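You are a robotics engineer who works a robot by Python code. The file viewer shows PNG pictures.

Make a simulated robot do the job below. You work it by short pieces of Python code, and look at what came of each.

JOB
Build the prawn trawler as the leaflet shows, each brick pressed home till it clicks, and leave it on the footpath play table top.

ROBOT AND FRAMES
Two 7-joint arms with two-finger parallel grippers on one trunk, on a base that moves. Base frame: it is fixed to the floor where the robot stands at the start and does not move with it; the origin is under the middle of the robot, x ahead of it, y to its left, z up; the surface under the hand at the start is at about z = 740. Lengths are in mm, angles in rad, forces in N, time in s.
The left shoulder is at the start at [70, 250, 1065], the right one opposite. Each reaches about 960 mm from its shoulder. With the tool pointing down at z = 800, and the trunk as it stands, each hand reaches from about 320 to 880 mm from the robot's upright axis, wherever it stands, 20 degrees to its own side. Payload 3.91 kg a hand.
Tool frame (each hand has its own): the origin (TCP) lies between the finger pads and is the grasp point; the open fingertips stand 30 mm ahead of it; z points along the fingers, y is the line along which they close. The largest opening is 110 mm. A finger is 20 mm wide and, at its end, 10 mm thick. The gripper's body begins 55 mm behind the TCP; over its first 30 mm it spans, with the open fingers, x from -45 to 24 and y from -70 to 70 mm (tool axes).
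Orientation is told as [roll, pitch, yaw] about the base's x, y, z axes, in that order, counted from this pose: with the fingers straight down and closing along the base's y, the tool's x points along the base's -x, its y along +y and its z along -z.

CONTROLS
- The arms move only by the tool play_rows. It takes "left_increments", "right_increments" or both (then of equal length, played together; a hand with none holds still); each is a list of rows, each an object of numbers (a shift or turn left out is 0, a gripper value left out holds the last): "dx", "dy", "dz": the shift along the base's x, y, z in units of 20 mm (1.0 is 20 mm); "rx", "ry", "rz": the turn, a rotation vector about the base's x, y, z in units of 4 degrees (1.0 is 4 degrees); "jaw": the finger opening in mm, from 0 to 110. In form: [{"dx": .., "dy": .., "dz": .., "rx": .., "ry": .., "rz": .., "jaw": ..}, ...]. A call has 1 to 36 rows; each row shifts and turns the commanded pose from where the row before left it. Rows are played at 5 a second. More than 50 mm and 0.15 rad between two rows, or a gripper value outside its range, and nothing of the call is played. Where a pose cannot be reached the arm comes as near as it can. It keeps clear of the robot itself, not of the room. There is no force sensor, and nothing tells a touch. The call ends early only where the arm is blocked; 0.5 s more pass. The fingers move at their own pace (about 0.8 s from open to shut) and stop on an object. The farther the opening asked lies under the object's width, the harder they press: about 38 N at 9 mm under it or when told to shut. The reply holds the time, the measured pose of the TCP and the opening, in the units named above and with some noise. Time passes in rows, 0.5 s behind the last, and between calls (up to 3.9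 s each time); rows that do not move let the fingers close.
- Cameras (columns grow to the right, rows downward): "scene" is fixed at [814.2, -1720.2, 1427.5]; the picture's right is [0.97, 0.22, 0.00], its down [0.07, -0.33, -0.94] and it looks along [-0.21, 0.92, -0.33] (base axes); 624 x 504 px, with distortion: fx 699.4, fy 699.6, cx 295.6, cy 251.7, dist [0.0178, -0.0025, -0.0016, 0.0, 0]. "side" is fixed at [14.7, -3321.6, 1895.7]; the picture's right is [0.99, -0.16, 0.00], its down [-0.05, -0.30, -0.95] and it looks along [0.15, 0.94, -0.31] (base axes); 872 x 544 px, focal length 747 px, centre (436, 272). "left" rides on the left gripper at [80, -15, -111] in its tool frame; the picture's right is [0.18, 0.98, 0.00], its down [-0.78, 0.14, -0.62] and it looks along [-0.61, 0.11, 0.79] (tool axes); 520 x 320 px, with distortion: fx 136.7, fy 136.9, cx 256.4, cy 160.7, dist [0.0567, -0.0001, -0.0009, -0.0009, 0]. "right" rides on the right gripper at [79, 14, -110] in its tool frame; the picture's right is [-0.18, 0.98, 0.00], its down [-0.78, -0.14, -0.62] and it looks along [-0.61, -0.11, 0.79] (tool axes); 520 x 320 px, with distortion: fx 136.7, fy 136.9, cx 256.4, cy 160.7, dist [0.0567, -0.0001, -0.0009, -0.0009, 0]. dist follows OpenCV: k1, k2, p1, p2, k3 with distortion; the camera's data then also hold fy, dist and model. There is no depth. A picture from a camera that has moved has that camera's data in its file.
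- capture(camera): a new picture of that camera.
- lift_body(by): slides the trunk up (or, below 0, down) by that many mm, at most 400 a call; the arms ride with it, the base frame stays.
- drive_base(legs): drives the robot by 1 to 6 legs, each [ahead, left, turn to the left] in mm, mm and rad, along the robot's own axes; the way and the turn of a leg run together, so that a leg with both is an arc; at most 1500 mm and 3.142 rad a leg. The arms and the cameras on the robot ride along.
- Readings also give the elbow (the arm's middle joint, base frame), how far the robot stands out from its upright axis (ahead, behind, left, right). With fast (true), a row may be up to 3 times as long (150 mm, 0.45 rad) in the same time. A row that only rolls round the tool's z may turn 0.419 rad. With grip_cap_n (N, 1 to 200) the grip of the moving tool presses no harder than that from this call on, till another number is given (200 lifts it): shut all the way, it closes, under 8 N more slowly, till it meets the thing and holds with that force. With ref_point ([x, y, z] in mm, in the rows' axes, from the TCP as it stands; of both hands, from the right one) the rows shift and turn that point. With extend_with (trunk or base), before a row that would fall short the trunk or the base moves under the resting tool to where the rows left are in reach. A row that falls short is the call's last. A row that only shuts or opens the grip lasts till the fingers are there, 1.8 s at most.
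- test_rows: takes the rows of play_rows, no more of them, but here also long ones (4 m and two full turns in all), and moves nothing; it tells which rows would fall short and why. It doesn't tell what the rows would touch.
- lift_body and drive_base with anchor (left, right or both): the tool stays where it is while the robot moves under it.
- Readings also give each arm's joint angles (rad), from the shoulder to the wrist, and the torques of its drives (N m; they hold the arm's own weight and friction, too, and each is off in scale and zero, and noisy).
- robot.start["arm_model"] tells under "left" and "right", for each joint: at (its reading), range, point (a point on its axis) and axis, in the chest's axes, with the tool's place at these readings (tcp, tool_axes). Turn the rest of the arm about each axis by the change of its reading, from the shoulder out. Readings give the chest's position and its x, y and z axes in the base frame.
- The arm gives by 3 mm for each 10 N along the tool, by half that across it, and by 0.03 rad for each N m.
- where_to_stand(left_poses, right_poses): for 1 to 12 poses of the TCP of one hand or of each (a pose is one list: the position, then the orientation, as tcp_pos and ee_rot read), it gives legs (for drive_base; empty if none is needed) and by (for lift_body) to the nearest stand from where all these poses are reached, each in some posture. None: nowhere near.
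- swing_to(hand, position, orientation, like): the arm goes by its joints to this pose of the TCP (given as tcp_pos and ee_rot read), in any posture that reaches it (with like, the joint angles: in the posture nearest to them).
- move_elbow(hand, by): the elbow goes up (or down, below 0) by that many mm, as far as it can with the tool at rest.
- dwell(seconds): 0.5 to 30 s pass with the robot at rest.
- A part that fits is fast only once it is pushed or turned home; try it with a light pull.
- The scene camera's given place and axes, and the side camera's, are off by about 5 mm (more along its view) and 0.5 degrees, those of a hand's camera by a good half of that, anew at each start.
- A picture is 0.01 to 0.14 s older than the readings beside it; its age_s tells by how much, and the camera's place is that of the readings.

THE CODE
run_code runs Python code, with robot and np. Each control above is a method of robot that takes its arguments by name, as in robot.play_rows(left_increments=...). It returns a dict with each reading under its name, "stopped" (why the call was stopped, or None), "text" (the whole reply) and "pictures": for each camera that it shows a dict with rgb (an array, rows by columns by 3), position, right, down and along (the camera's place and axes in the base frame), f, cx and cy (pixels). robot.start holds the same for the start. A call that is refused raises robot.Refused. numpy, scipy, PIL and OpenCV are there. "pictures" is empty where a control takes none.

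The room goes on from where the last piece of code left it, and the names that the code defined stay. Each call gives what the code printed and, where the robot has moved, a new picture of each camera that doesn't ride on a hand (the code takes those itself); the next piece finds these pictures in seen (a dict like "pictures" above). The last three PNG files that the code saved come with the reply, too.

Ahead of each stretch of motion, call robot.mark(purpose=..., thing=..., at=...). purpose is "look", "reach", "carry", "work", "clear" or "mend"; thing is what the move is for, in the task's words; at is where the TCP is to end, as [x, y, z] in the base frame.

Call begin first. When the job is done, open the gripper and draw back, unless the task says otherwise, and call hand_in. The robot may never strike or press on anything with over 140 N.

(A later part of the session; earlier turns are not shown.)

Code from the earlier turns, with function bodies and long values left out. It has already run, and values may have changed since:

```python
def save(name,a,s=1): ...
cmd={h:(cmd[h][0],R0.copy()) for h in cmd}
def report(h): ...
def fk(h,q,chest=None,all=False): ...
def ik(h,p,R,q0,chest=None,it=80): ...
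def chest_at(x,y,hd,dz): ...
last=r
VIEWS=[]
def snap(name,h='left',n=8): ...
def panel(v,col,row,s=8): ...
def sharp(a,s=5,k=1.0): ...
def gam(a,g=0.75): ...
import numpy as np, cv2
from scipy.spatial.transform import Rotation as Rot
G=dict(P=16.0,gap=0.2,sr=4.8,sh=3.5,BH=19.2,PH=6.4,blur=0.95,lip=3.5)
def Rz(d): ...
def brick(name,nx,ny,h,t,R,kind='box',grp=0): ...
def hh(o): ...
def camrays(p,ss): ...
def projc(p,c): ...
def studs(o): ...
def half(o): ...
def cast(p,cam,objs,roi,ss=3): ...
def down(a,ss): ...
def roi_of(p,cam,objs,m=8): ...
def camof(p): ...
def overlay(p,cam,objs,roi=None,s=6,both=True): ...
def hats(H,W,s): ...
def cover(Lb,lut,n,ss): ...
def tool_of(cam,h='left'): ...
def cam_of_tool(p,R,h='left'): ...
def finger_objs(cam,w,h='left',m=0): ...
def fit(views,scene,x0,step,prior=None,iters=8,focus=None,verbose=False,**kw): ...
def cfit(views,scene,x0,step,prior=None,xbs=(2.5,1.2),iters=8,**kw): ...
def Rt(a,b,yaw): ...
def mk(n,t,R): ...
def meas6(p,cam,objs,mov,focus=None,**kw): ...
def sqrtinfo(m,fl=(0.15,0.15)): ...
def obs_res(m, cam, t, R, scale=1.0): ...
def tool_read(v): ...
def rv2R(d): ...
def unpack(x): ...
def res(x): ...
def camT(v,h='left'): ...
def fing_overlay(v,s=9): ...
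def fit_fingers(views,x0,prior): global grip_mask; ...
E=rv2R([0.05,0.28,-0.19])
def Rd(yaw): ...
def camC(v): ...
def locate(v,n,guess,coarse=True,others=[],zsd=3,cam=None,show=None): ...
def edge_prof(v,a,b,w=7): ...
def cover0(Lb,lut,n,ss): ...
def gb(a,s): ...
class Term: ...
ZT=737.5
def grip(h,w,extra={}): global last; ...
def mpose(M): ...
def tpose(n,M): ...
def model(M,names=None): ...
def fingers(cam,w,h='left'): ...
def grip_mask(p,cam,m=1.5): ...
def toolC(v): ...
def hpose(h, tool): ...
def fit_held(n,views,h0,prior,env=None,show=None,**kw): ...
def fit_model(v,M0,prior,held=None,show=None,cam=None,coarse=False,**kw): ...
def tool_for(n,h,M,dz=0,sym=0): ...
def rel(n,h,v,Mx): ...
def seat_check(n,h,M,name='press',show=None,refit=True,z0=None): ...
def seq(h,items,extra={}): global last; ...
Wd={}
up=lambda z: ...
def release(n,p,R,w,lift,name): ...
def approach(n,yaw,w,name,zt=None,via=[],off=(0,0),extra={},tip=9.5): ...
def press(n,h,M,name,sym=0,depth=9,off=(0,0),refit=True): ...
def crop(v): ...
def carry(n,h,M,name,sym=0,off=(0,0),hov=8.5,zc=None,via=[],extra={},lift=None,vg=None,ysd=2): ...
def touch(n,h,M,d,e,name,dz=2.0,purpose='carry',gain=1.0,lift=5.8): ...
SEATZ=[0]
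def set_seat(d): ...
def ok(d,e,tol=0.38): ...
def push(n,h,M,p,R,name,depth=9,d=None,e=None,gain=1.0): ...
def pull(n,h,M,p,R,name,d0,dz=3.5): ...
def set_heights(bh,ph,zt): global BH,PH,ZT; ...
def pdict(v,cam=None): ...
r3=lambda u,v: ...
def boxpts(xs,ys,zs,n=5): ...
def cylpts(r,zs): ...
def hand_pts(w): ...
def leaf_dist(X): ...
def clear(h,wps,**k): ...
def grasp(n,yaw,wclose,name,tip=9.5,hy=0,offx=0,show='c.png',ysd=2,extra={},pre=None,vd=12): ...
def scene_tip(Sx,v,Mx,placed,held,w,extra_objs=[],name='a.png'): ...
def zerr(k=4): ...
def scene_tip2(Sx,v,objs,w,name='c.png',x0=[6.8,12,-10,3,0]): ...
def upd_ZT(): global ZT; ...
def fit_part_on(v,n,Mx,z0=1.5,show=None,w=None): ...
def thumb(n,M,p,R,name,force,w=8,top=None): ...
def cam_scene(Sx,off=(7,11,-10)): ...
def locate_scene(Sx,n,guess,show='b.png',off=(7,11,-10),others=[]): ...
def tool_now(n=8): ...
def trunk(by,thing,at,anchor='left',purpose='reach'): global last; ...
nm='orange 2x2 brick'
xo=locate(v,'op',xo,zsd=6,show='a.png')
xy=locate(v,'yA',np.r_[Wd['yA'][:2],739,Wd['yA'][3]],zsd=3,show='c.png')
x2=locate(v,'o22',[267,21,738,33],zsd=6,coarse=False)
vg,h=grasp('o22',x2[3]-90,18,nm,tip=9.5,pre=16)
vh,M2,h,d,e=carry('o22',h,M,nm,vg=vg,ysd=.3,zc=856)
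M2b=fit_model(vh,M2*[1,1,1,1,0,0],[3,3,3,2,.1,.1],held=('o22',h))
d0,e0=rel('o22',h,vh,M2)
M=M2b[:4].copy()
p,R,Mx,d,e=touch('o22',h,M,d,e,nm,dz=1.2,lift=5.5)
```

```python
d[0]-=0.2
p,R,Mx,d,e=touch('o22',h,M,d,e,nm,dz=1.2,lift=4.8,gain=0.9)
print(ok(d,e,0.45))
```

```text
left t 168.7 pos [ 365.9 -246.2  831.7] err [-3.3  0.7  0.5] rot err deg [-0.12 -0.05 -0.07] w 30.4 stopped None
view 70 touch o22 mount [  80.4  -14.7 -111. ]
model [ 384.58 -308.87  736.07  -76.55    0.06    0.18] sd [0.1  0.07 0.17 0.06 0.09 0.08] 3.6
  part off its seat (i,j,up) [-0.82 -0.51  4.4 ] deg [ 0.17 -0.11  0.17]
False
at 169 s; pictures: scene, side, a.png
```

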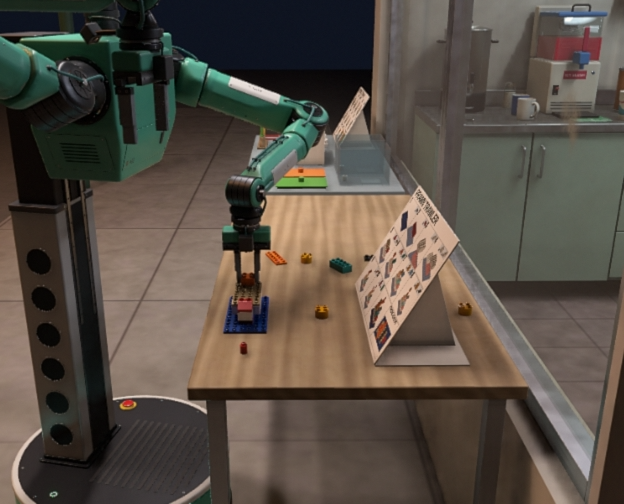

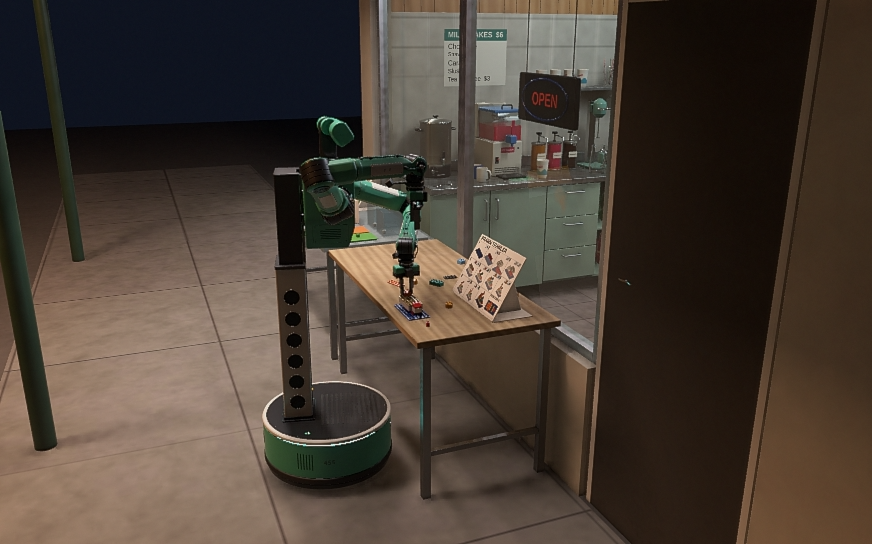

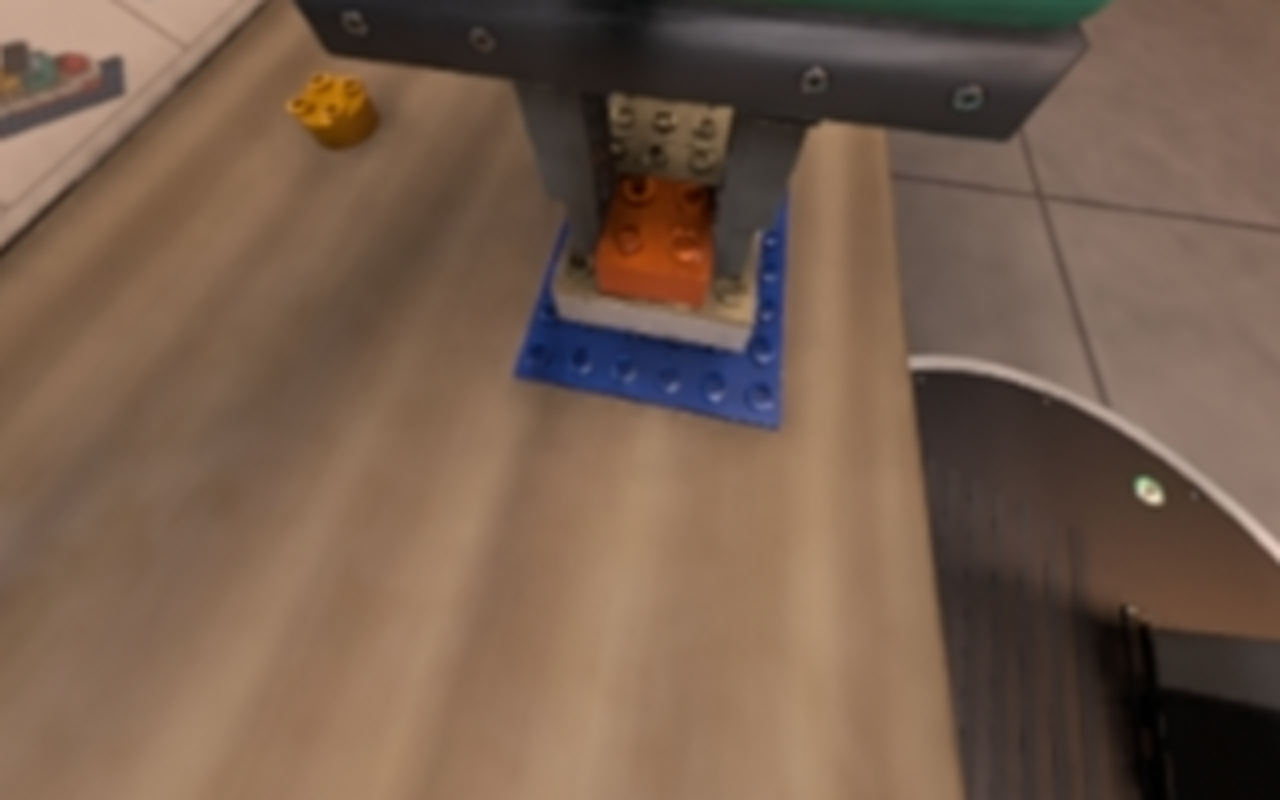

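```python
for k in (68,69,70):
    v=VIEWS[k]; print(k,v['cmd'][0].round(2),(tool_read(v)[0]-v['cmd'][0]).round(2),np.degrees(Rot.from_matrix(tool_read(v)[1]@(E@v['cmd'][1]).T).as_rotvec()).round(2))
    x0=np.r_[384,-308.8,739.5 if k==68 else 736.7,-76.55,-0.3,0.1]
    for pr in (.02,.5):
        xx=fit_model(v,x0,[3,3,5,2,pr,pr],held=('o22',h),coarse=False); xx=fit_model(v,np.r_[xx[:4],x0[4:] if pr<.1 else xx[4:]],[3,3,5,2,pr,pr],held=('o22',h),coarse=False,show='b.png'); rel('o22',h,v,xx)
hh=fit_held('o22',[VIEWS[67],VIEWS[68],VIEWS[69],VIEWS[70]],h,[3,3,1,2,.1,.1],env=[None,model(M2),model(Mx),model(Mx)],show='c.png')
```

```text
68 [ 370.07 -246.31  837.73] [-2.43  1.26 -2.44] [-0.07 -0.19  0.02]
model [ 383.26 -308.92  739.68  -76.7    -0.29    0.1 ] sd [0.08 0.07 0.14 0.06 0.02 0.02] 4.1
model [ 383.36 -308.82  739.94  -76.62   -0.3     0.09] sd [0.08 0.07 0.14 0.06 0.02 0.02] 4.1
  part off its seat (i,j,up) [-0.49  1.56  7.51] deg [ 0.17  0.26 -0.21]
model [ 383.61 -309.23  740.31  -76.54   -0.91   -0.18] sd [0.1  0.08 0.17 0.06 0.1  0.09] 4.1
model [ 383.5  -309.33  740.35  -76.6    -1.05   -0.16] sd [0.09 0.07 0.16 0.06 0.09 0.08] 4.3
  part off its seat (i,j,up) [-0.21  1.63  7.98] deg [ 0.1   1.04 -0.23]
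69 [ 368.49 -247.21  831.18] [-3.74  0.96  0.66] [-0.15 -0.4  -0.26]
model [ 384.2  -308.65  736.73  -76.53   -0.31    0.11] sd [0.08 0.06 0.13 0.06 0.02 0.02] 3.5
model [ 384.14 -308.69  736.61  -76.58   -0.31    0.11] sd [0.08 0.06 0.13 0.06 0.02 0.02] 3.6
  part off its seat (i,j,up) [-0.05 -0.94  4.28] deg [ 0.18  0.26 -0.01]
model [ 384.47 -308.85  737.94  -76.36   -1.15   -0.1 ] sd [0.08 0.07 0.17 0.05 0.1  0.07] 3.5
model [ 384.58 -308.83  737.7   -76.28   -1.06   -0.11] sd [0.08 0.07 0.16 0.05 0.09 0.08] 3.5
  part off its seat (i,j,up) [ 0.45 -0.98  4.07] deg [ 0.15  1.05 -0.31]
70 [ 369.22 -246.9   831.18] [-3.59  0.96  0.04] [-0.06 -0.29  0.09]
model [ 384.56 -309.09  736.59  -76.59   -0.3     0.1 ] sd [0.08 0.06 0.13 0.06 0.02 0.02] 3.5
model [ 384.57 -309.11  736.55  -76.59   -0.31    0.1 ] sd [0.08 0.06 0.12 0.06 0.02 0.02] 3.5
  part off its seat (i,j,up) [-0.69 -0.5   4.35] deg [0.18 0.27 0.22]
model [ 384.77 -309.15  736.8   -76.49   -0.49   -0.03] sd [0.08 0.07 0.17 0.06 0.09 0.08] 3.5
model [ 384.85 -309.11  736.8   -76.43   -0.48   -0.07] sd [0.08 0.07 0.18 0.06 0.09 0.08] 3.6
  part off its seat (i,j,up) [-0.56 -0.47  4.34] deg [0.06 0.48 0.06]
held o22 [ 0.13  0.26 40.82 -0.09 -0.01 -0.01] sd [0.12 0.07 0.2  0.23 0.1  0.1 ] [3.1, 4.0, 3.1, 3.4]
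at 169 s; pictures: b.png, c.png
```

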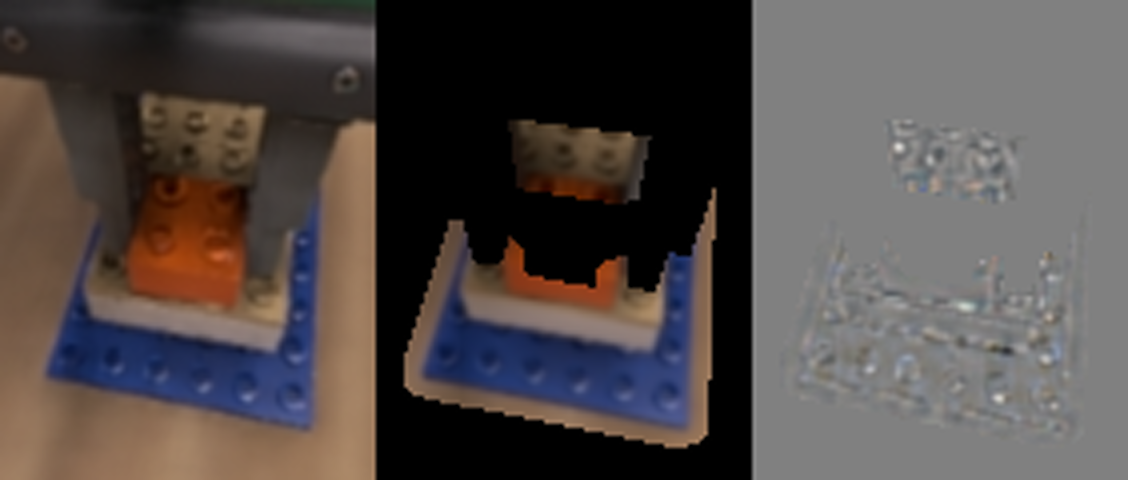

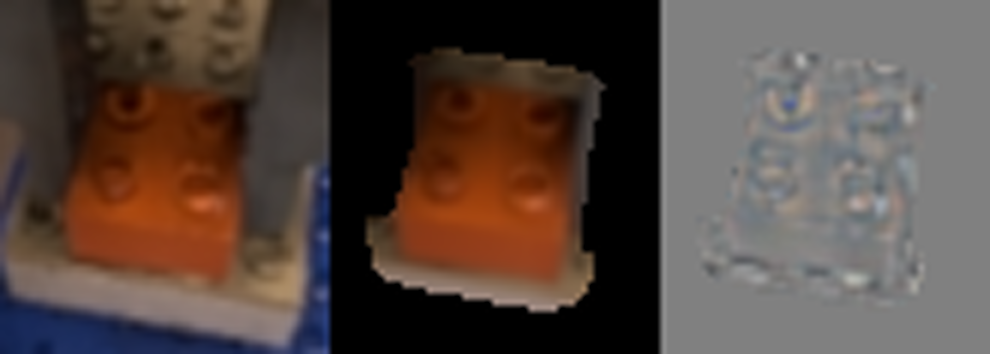

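```python
d=np.array([-0.52,-0.52,4.35]); e=np.array([0,0,0.1])
p,R,Mx,d,e=touch('o22',h,M,d,e,nm,dz=1.2,lift=5.0,gain=1)
v=VIEWS[-1]; xx=fit_model(v,np.r_[Mx[:4],-0.3,0.1],[3,3,5,2,.02,.02],held=('o22',h)); rel('o22',h,v,xx)
```

```text
left t 169.8 pos [ 368.  -247.1  830. ] err [-1.7  0.2 -1.2] rot err deg [ 0.12 -0.06 -0.09] w 30.4 stopped None
view 71 touch o22 mount [  82.   -16.1 -111.2]
Traceback (most recent call last):
  File "code99", line 2, in <module>
    p,R,Mx,d,e=touch('o22',h,M,d,e,nm,dz=1.2,lift=5.0,gain=1)
               ~~~~~^^^^^^^^^^^^^^^^^^^^^^^^^^^^^^^^^^^^^^^^^
  File "code39", line 27, in touch
    Mx=fit_model(v,np.r_[M[:2],M[2]-1.5,M[3],0,0],[3,3,5,2,.4,.4],held=(n,h),coarse=True); d,e=rel(n,h,v,Mx)
  File "code28", line 51, in fit_model
    x,sd,T=cfit([v],sc,M0,[.4,.4,.5,.25,.3,.3][:len(M0)],prior=prior[:len(M0)],focus=list(range(len(PLACED)+1)),iters=7,xbs=(2,) if coarse else (),**kw)
           ~~~~^^^^^^^^^^^^^^^^^^^^^^^^^^^^^^^^^^^^^^^^^^^^^^^^^^^^^^^^^^^^^^^^^^^^^^^^^^^^^^^^^^^^^^^^^^^^^^^^^^^^^^^^^^^^^^^^^^^^^^^^^^^^^^^^^^^^^^^^^
TypeError: 'numpy.ndarray' object is not callable
at 170 s; pictures: scene, side
```

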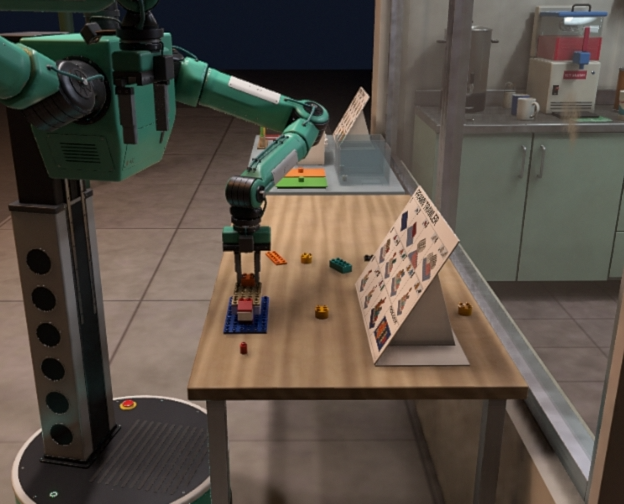

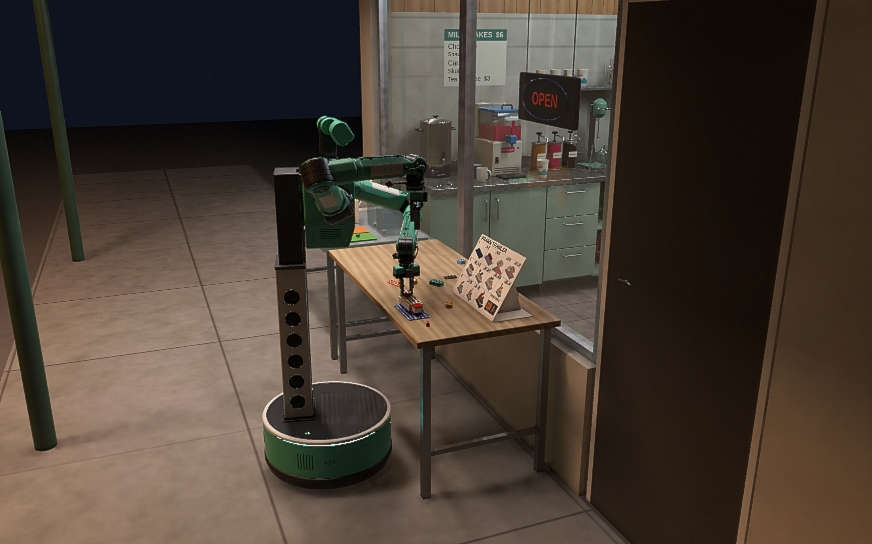

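```python
import types,os
def names(co):
    s=set(co.co_names)
    for c in co.co_consts:
        if isinstance(c,types.CodeType): s|=names(c)
    return s
for n_,f in list(globals().items()):
    fs=[f] if isinstance(f,types.FunctionType) else ([g for g in vars(f).values() if isinstance(g,types.FunctionType)] if isinstance(f,type) and f.__module__ in ('__main__','builtins',None,globals().get('__name__')) else [])
    for g in fs:
        if g.__globals__ is globals() and names(g.__code__)&{'hh','pr','x0','xx'}: print(n_,g.__name__,g.__code__.co_filename,names(g.__code__)&{'hh','pr','x0','xx'})
print(type(cfit),os.listdir('.')[:100])
```

```text
cast cast <string> {'hh'}
roi_of roi_of <string> {'hh'}
meas6 meas6 code18 {'hh'}
obs_res obs_res code19 {'hh'}
<class 'function'> ['view_067.pkl', 'view_027.pkl', 'view_017.pkl', 'a1.png', 'view_054.pkl', 'view_064.pkl', 'now.json', 'sl.png', '.link', 'view_025.pkl', 'r.png', 'view_036.pkl', 'view_044.pkl', 'view_034.pkl', 'view_049.pkl', 'rB.png', 'view_053.pkl', 'a2.png', 'fit3.py', 'view_012.pkl', 'view_021.pkl', 'view_038.pkl', 'rend.py', 'view_062.pkl', '.new', 'view_035.pkl', 'view_031.pkl', 'fit.py', 'view_005.pkl', 'a.png', 'view_028.pkl', 'view_070.pkl', 'view_029.pkl', '.mark', 'view_011.pkl', 'view_006.pkl', 'view_041.pkl', 'c.png', 's.png', 'view_004.pkl', 'view_001.pkl', 'view_008.pkl', 'yB.png', 't3.png', 'view_042.pkl', 'view_057.pkl', '.shown', 'view_020.pkl', 'view_051.pkl', 'view_024.pkl', 'view_065.pkl', 'view_047.pkl', 'l.png', 'view_026.pkl', 'view_022.pkl', 'view_007.pkl', 't2.png', 'view_014.pkl', 'view_032.pkl', 'view_050.pkl', 'view_060.pkl', 'view_058.pkl', 'view_046.pkl', 'view_071.pkl', 'view_030.pkl', 'printed.txt', 'view_003.pkl', 'view_015.pkl', 'view_056.pkl', 'view_023.pkl', 'view_061.pkl', 'view_019.pkl',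 'view_010.pkl', 'wA.png', 'view_016.pkl', 'view_052.pkl', 'view_069.pkl', 'view_068.pkl', 'view_039.pkl', 'pics', 'view_000.pkl', 'view_013.pkl', 'view_045.pkl', 'view_059.pkl', 't1.png', 'view_037.pkl', 'view_040.pkl', 'view_066.pkl', 'view_063.pkl', 'view_033.pkl', 'view_002.pkl', 'view_043.pkl', 'view_048.pkl', 'view_055.pkl', 'view_009.pkl', 'b.png', 'view_018.pkl', 'tanA.png']
at 170 s; pictures: none, as the robot has not moved
```

```python
def hh(o): return G[o['h']] if isinstance(o['h'],str) else o['h']
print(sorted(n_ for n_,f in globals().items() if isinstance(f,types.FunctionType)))
v=VIEWS[-1]; xx=fit_model(v,np.r_[384.5,-309,738,-76.55,-0.3,0.1],[3,3,5,2,.02,.02],held=('o22',h),coarse=True,show='b.png'); d,e=rel('o22',h,v,xx)
xx=fit_model(v,xx,[3,3,5,2,.3,.3],held=('o22',h)); d,e=rel('o22',h,v,xx); Mx=xx
p=cmd['left'][0].copy(); p[2]=SEATZ[0]; R=cmd['left'][1]
save('a.png',v['rgb'][:200,100:420][::-1,::-1],4)
```

```text
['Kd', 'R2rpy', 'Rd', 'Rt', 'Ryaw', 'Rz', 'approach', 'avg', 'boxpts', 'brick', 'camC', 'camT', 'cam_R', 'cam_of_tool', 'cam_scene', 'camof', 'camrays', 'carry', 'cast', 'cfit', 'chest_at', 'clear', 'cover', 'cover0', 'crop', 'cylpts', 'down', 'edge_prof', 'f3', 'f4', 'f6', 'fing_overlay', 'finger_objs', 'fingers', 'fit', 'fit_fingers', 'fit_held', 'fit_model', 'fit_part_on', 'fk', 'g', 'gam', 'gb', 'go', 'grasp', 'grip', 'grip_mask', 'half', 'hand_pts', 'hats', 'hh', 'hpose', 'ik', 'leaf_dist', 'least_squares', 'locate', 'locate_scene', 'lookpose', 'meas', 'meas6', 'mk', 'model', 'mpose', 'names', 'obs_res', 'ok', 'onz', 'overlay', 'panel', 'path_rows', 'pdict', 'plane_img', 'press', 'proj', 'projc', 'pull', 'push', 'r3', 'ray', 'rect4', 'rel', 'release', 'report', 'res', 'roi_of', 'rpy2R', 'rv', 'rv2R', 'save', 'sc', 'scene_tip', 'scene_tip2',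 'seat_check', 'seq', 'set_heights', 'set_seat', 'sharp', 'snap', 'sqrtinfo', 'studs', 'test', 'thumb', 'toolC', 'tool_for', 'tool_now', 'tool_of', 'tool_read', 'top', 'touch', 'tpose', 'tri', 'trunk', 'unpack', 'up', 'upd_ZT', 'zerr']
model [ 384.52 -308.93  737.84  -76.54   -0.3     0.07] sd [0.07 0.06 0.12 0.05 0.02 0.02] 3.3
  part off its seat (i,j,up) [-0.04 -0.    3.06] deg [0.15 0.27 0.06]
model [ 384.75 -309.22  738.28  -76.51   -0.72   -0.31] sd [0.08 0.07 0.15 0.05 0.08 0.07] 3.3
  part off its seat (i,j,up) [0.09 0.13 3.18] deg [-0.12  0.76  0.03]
at 170 s; pictures: b.png, a.png
```

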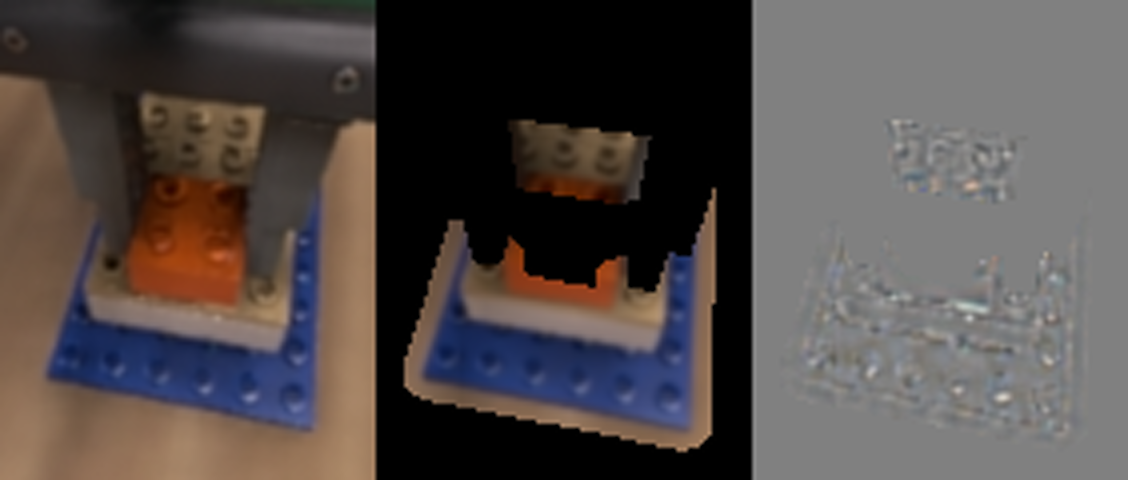

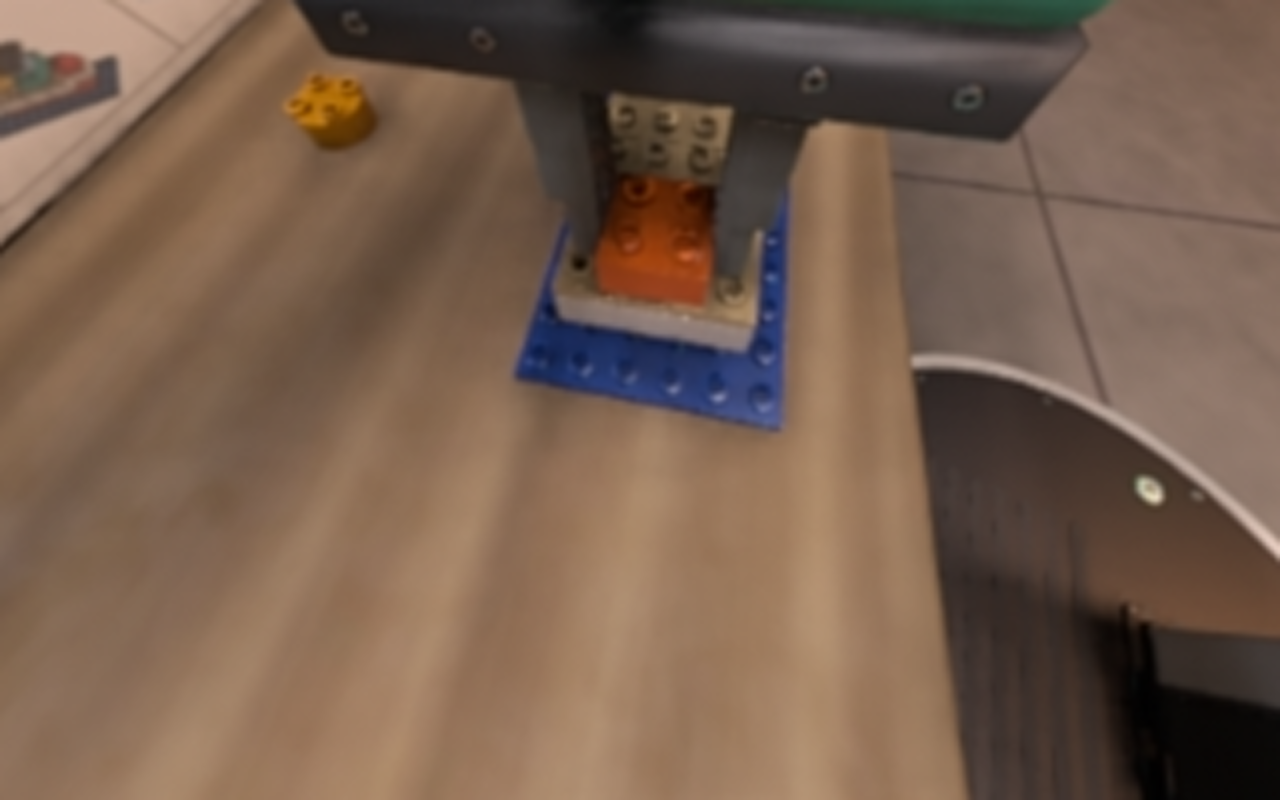

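```python
M[:2]=Mx[:2]
p,R,Mx,d,e=push('o22',h,M,p,R,nm,7)
```

```text
left t 170.6 pos [ 365.5 -247.2  826.5] err [-4.2  0.1  3.5] rot err deg [-0.23 -0.08 -0.15] w 30.4 stopped None
view 72 press o22 mount [  80.4  -13.8 -112.4]
model [ 384.91 -308.59  733.41  -76.23   -0.37   -0.29] sd [0.08 0.06 0.15 0.06 0.08 0.07] 3.6
  part off its seat (i,j,up) [ 0.32  0.19 -0.54] deg [-0.19  0.42 -0.24]
  force about 22 N [15.26, -0.38, 7.49, 0.96, 0.13, 0.28, 0.16]
at 171 s; pictures: scene, side, a.png
```

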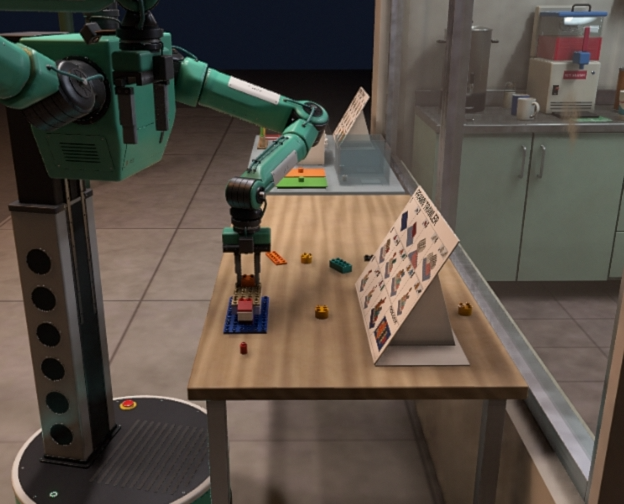

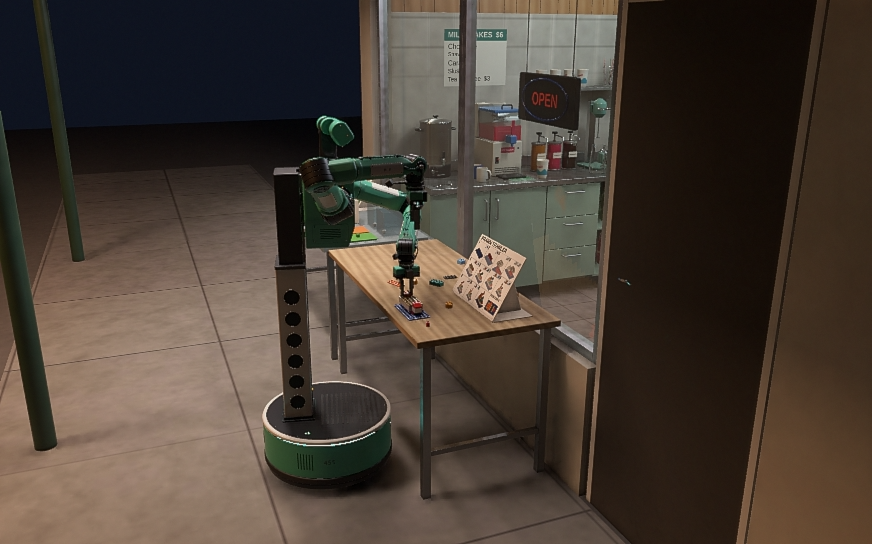

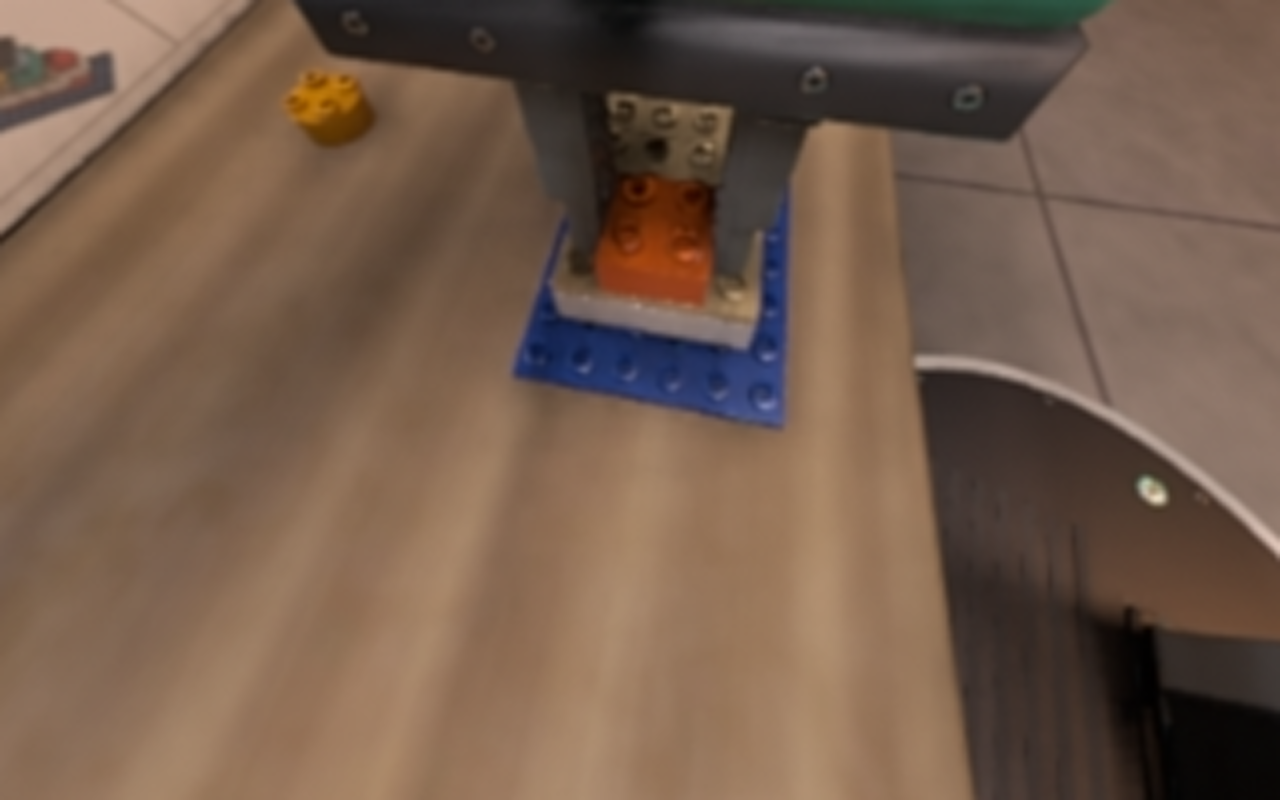

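```python
M[:2]=Mx[:2];M[3]=-76.5
release('o22',p+up(d[2]),R,48,32,nm)
nm='teal 2x4 brick'
Wd['teal'][:2]+=[2.5,-1]
v=approach('teal',-136.6,84,nm,zt=830,tip=6)
```

```text
left t 172.6 pos [ 366.6 -247.1  858.4] err [-3.1  0.2 -3. ] rot err deg [-0.2   0.04 -0.15] w 48.3 stopped None
leaflet clearance 66 (row 8 of 11), at the end 70
left t 175.2 pos [544.   36.9 803.7] err [-3.3  1.5 -3.3] rot err deg [-0.23  0.25 -0.18] w 84.5 stopped None
view 73 pre teal mount [  81.3  -16.  -111.4]
teal [544.94  34.94 738.32 -45.61] sd [0.09 0.1  0.22 0.12] rms 2.7
at 175 s; pictures: scene, side, b.png, a.png
```

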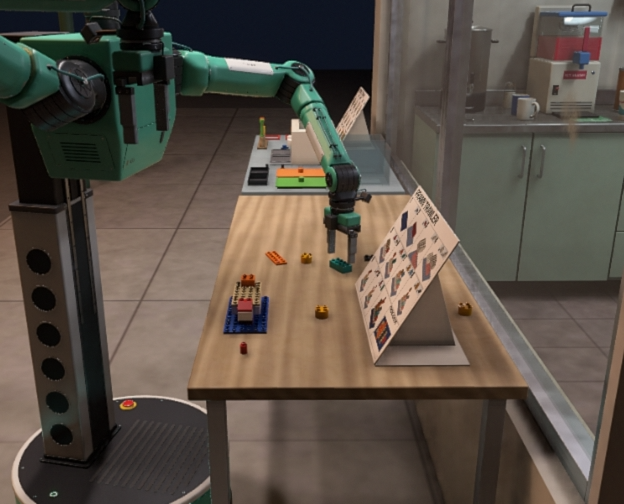

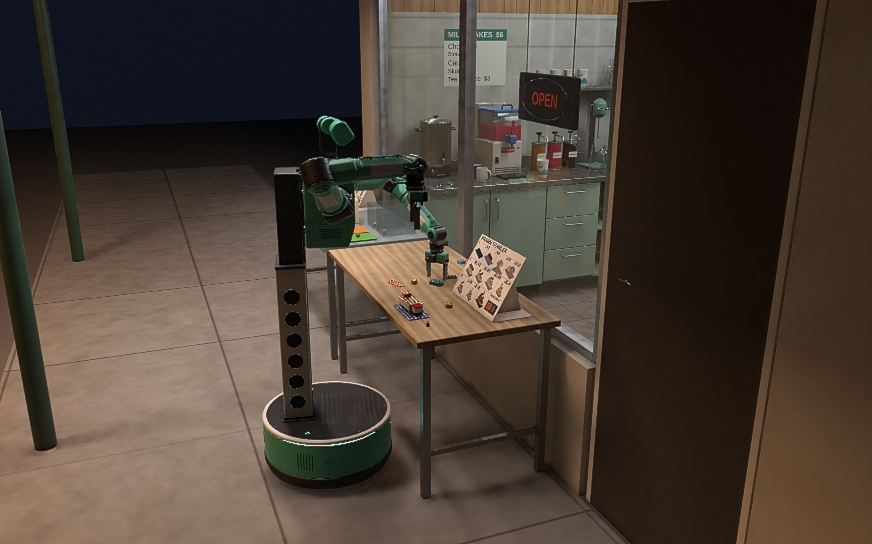

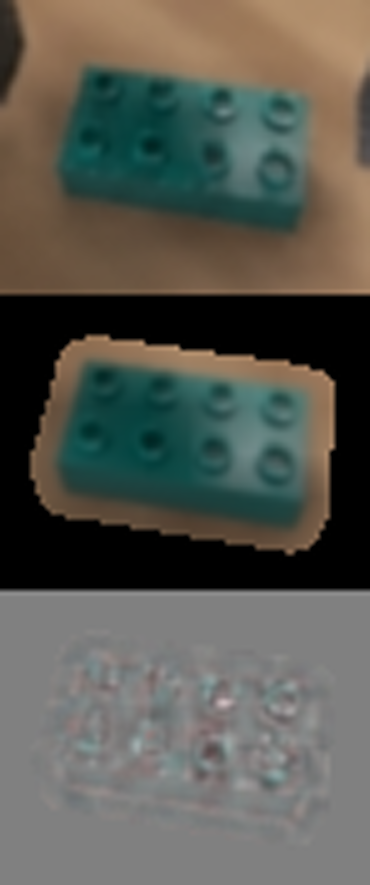

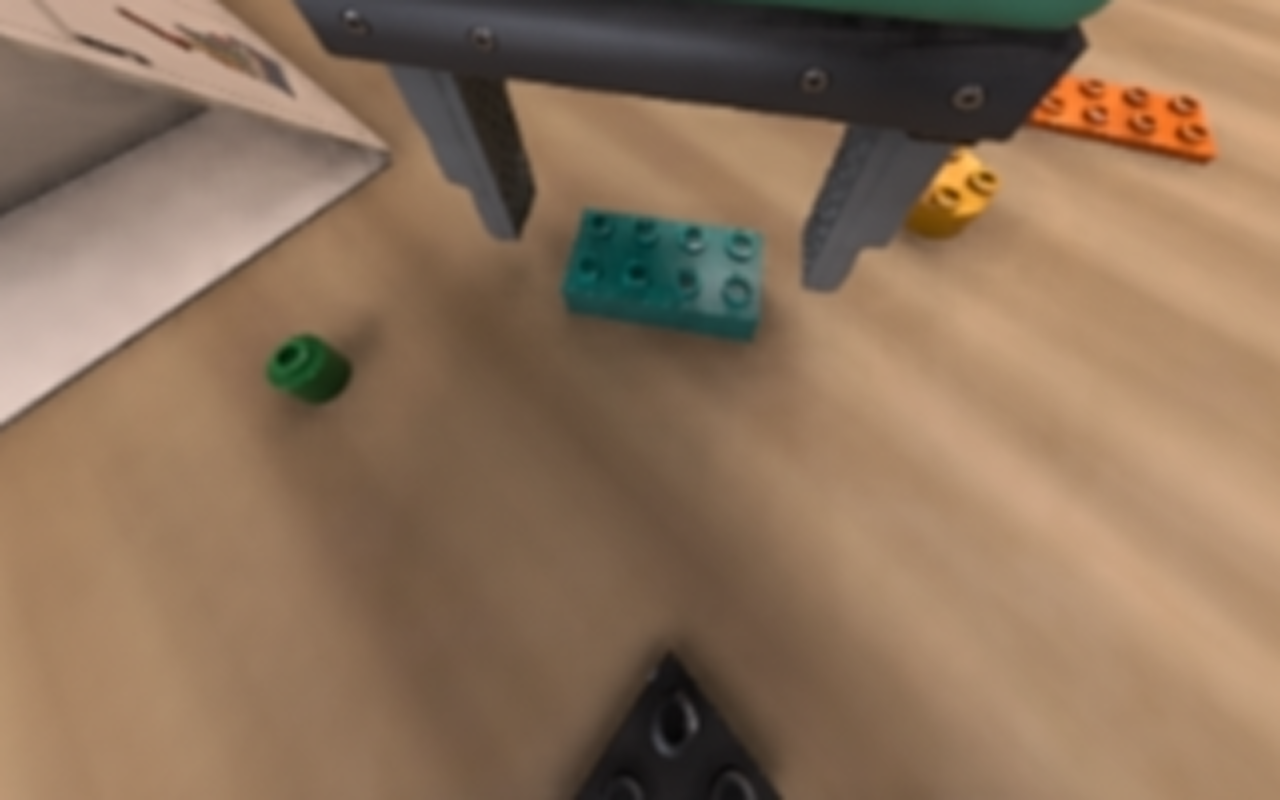

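```python
upd_ZT();print(ZT)
Wd['g1']=locate(v,'g1',np.r_[Wd['g1'][:2],ZT,0],zsd=0.5)
vg,h=grasp('teal',Wd['teal'][3]-90,50,nm,tip=6.5,hy=90)
assert 60<last['left_width']<64
h[1]=0.18;h[3]=90
vh,M2,h,d,e=carry('teal',h,M,nm,vg=vg,ysd=.2,zc=858,via=[(np.array([452,-195,858.]),Rd(-95),None,42)])
```

```text
739.0285728040596
g1 [651.8   -6.17 735.67 -19.93] sd [0.11 0.2  0.32 2.47] rms 2.1
leaflet clearance 67 (row 3 of 4), at the end 67
left t 177.1 pos [541.7  36.5 773.2] err [-3.1  1.4 -2.3] rot err deg [ 0.01  0.4  -0.25] w 62.6 stopped None
view 74 grip teal mount [  81.3  -14.9 -110.7]
held teal [-0.01  0.16 36.67 89.85 -0.02 -0.04] sd [0.08 0.08 0.09 0.14 0.1  0.1 ] [2.7]
leaflet clearance 71 (row 2 of 14), at the end 235
left t 180.4 pos [ 384.9 -321.9  832.6] err [-3.5  2.3 -2.7] rot err deg [ 0.2   0.3  -0.12] w 62.6 stopped None
view 75 hover teal mount [  79.2  -14.4 -111.1]
model [ 385.12 -309.42  739.34  -76.63   -0.18   -0.1 ] sd [0.03 0.02 0.05 0.02 0.02 0.02] 4.0
held teal [-0.27  0.17 36.92 89.95 -0.07 -0.06] sd [0.07 0.06 0.09 0.1  0.09 0.09] [2.7, 2.5]
  part off its seat (i,j,up) [-0.39  0.08  8.03] deg [-0.07  0.15  0.08]
at 180 s; pictures: scene, side, a.png, b.png, c.png
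```

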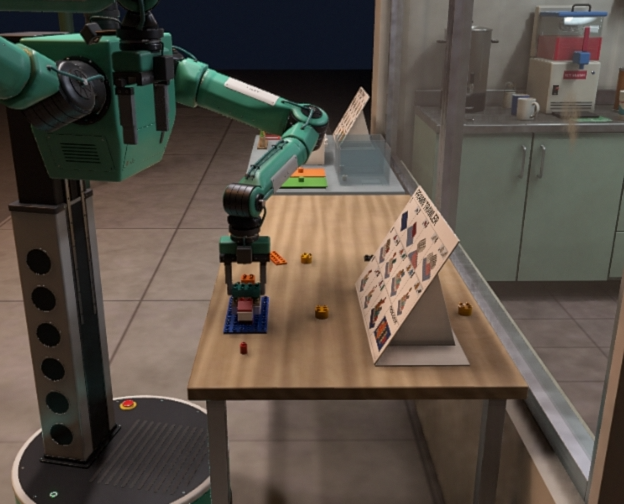

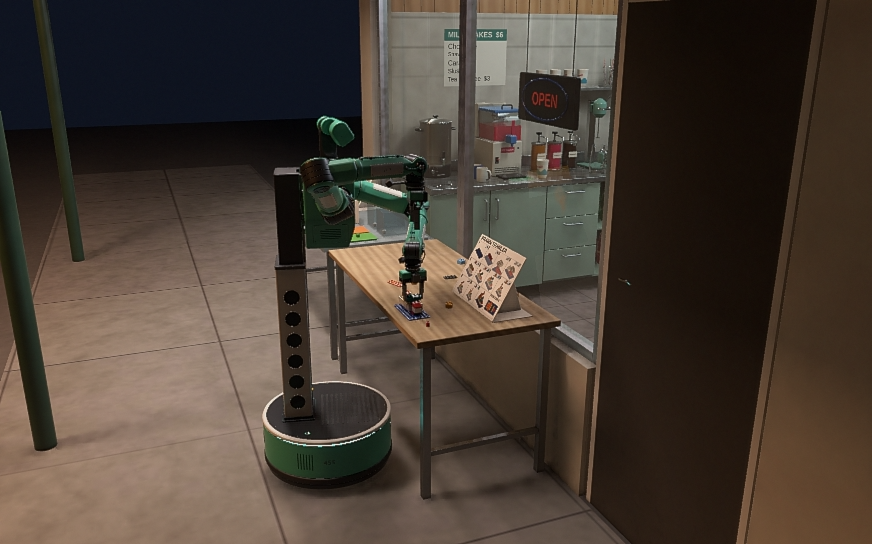

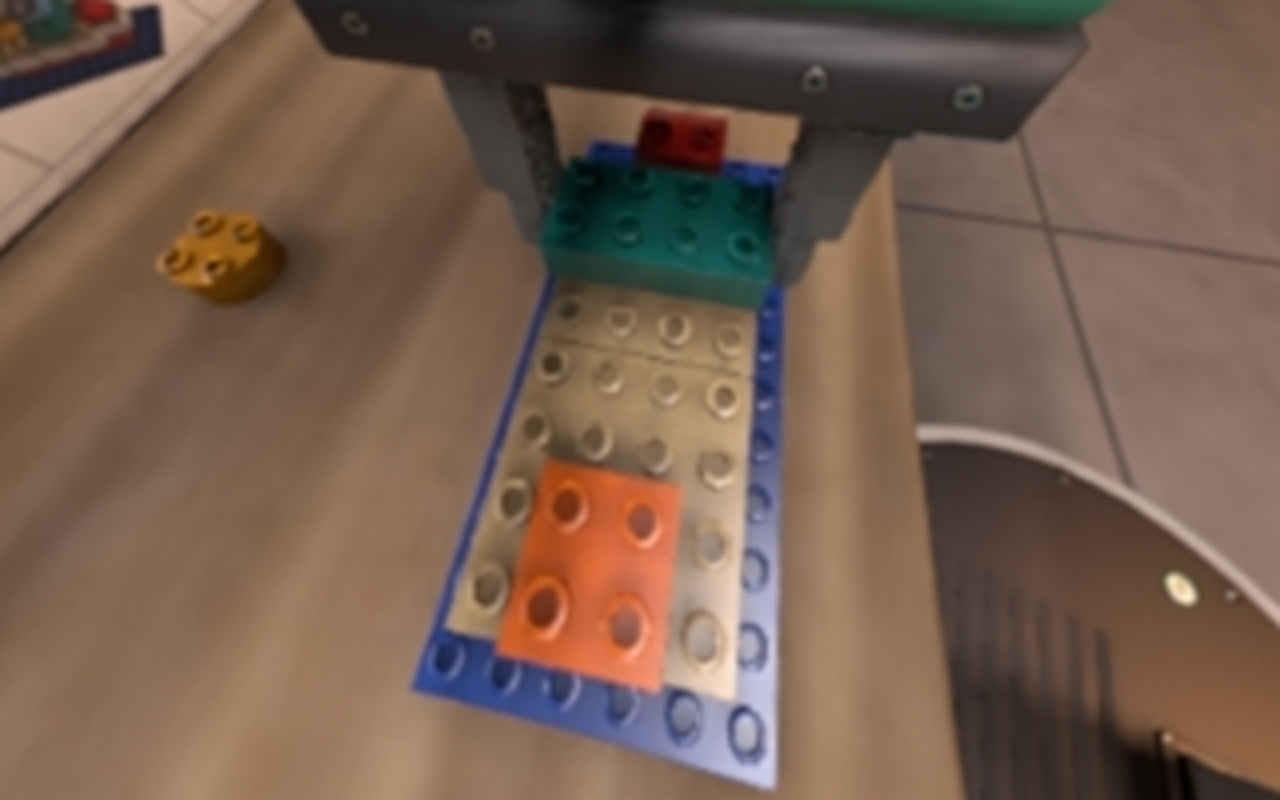

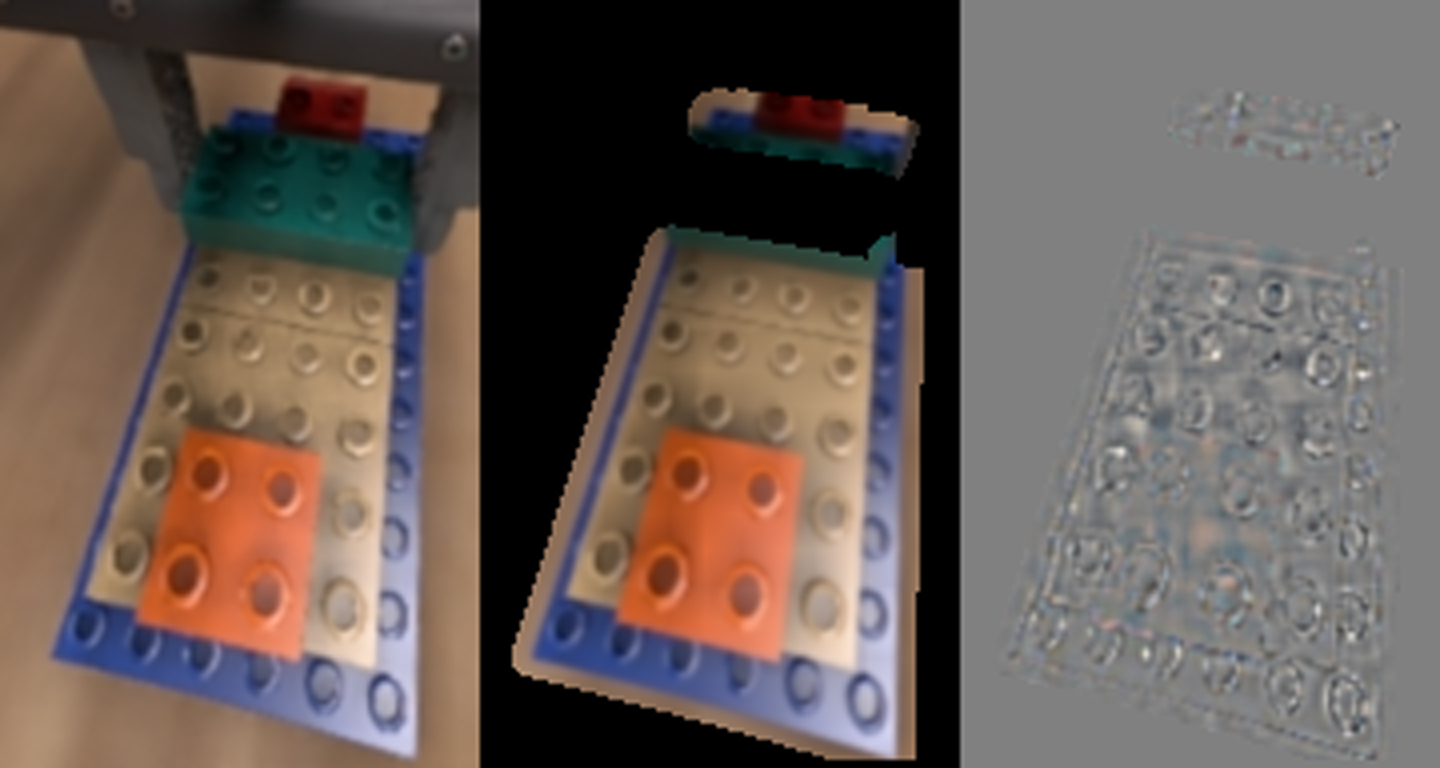

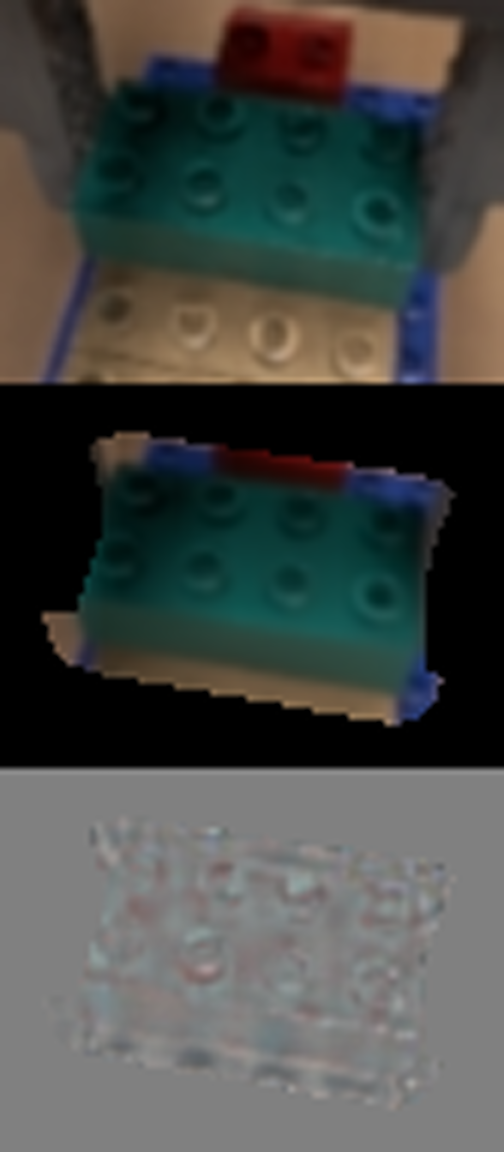

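```python
M=M2[:4].copy(); set_seat(d)
p,R,Mx,d,e=touch('teal',h,M,d,e,nm,dz=1.2,lift=5.5)
print(ok(d,e,0.45))
if ok(d,e,0.45) and d[2]<3.6:
    p,R,Mx,d,e=push('teal',h,M,p,R,nm,9)
```

```text
seat z 827.32
left t 181.4 pos [ 384.9 -323.   827.8] err [-3.4  1.6 -0.7] rot err deg [0.1  0.22 0.07] w 62.6 stopped None
view 76 touch teal mount [  78.8  -14.9 -110.5]
model [ 385.15 -308.73  737.87  -76.63   -0.15   -0.17] sd [0.03 0.02 0.05 0.02 0.02 0.02] 4.0
  part off its seat (i,j,up) [ 0.58 -0.25  2.68] deg [-0.15  0.13 -0.  ]
False
at 181 s; pictures: scene, side, a.png
```

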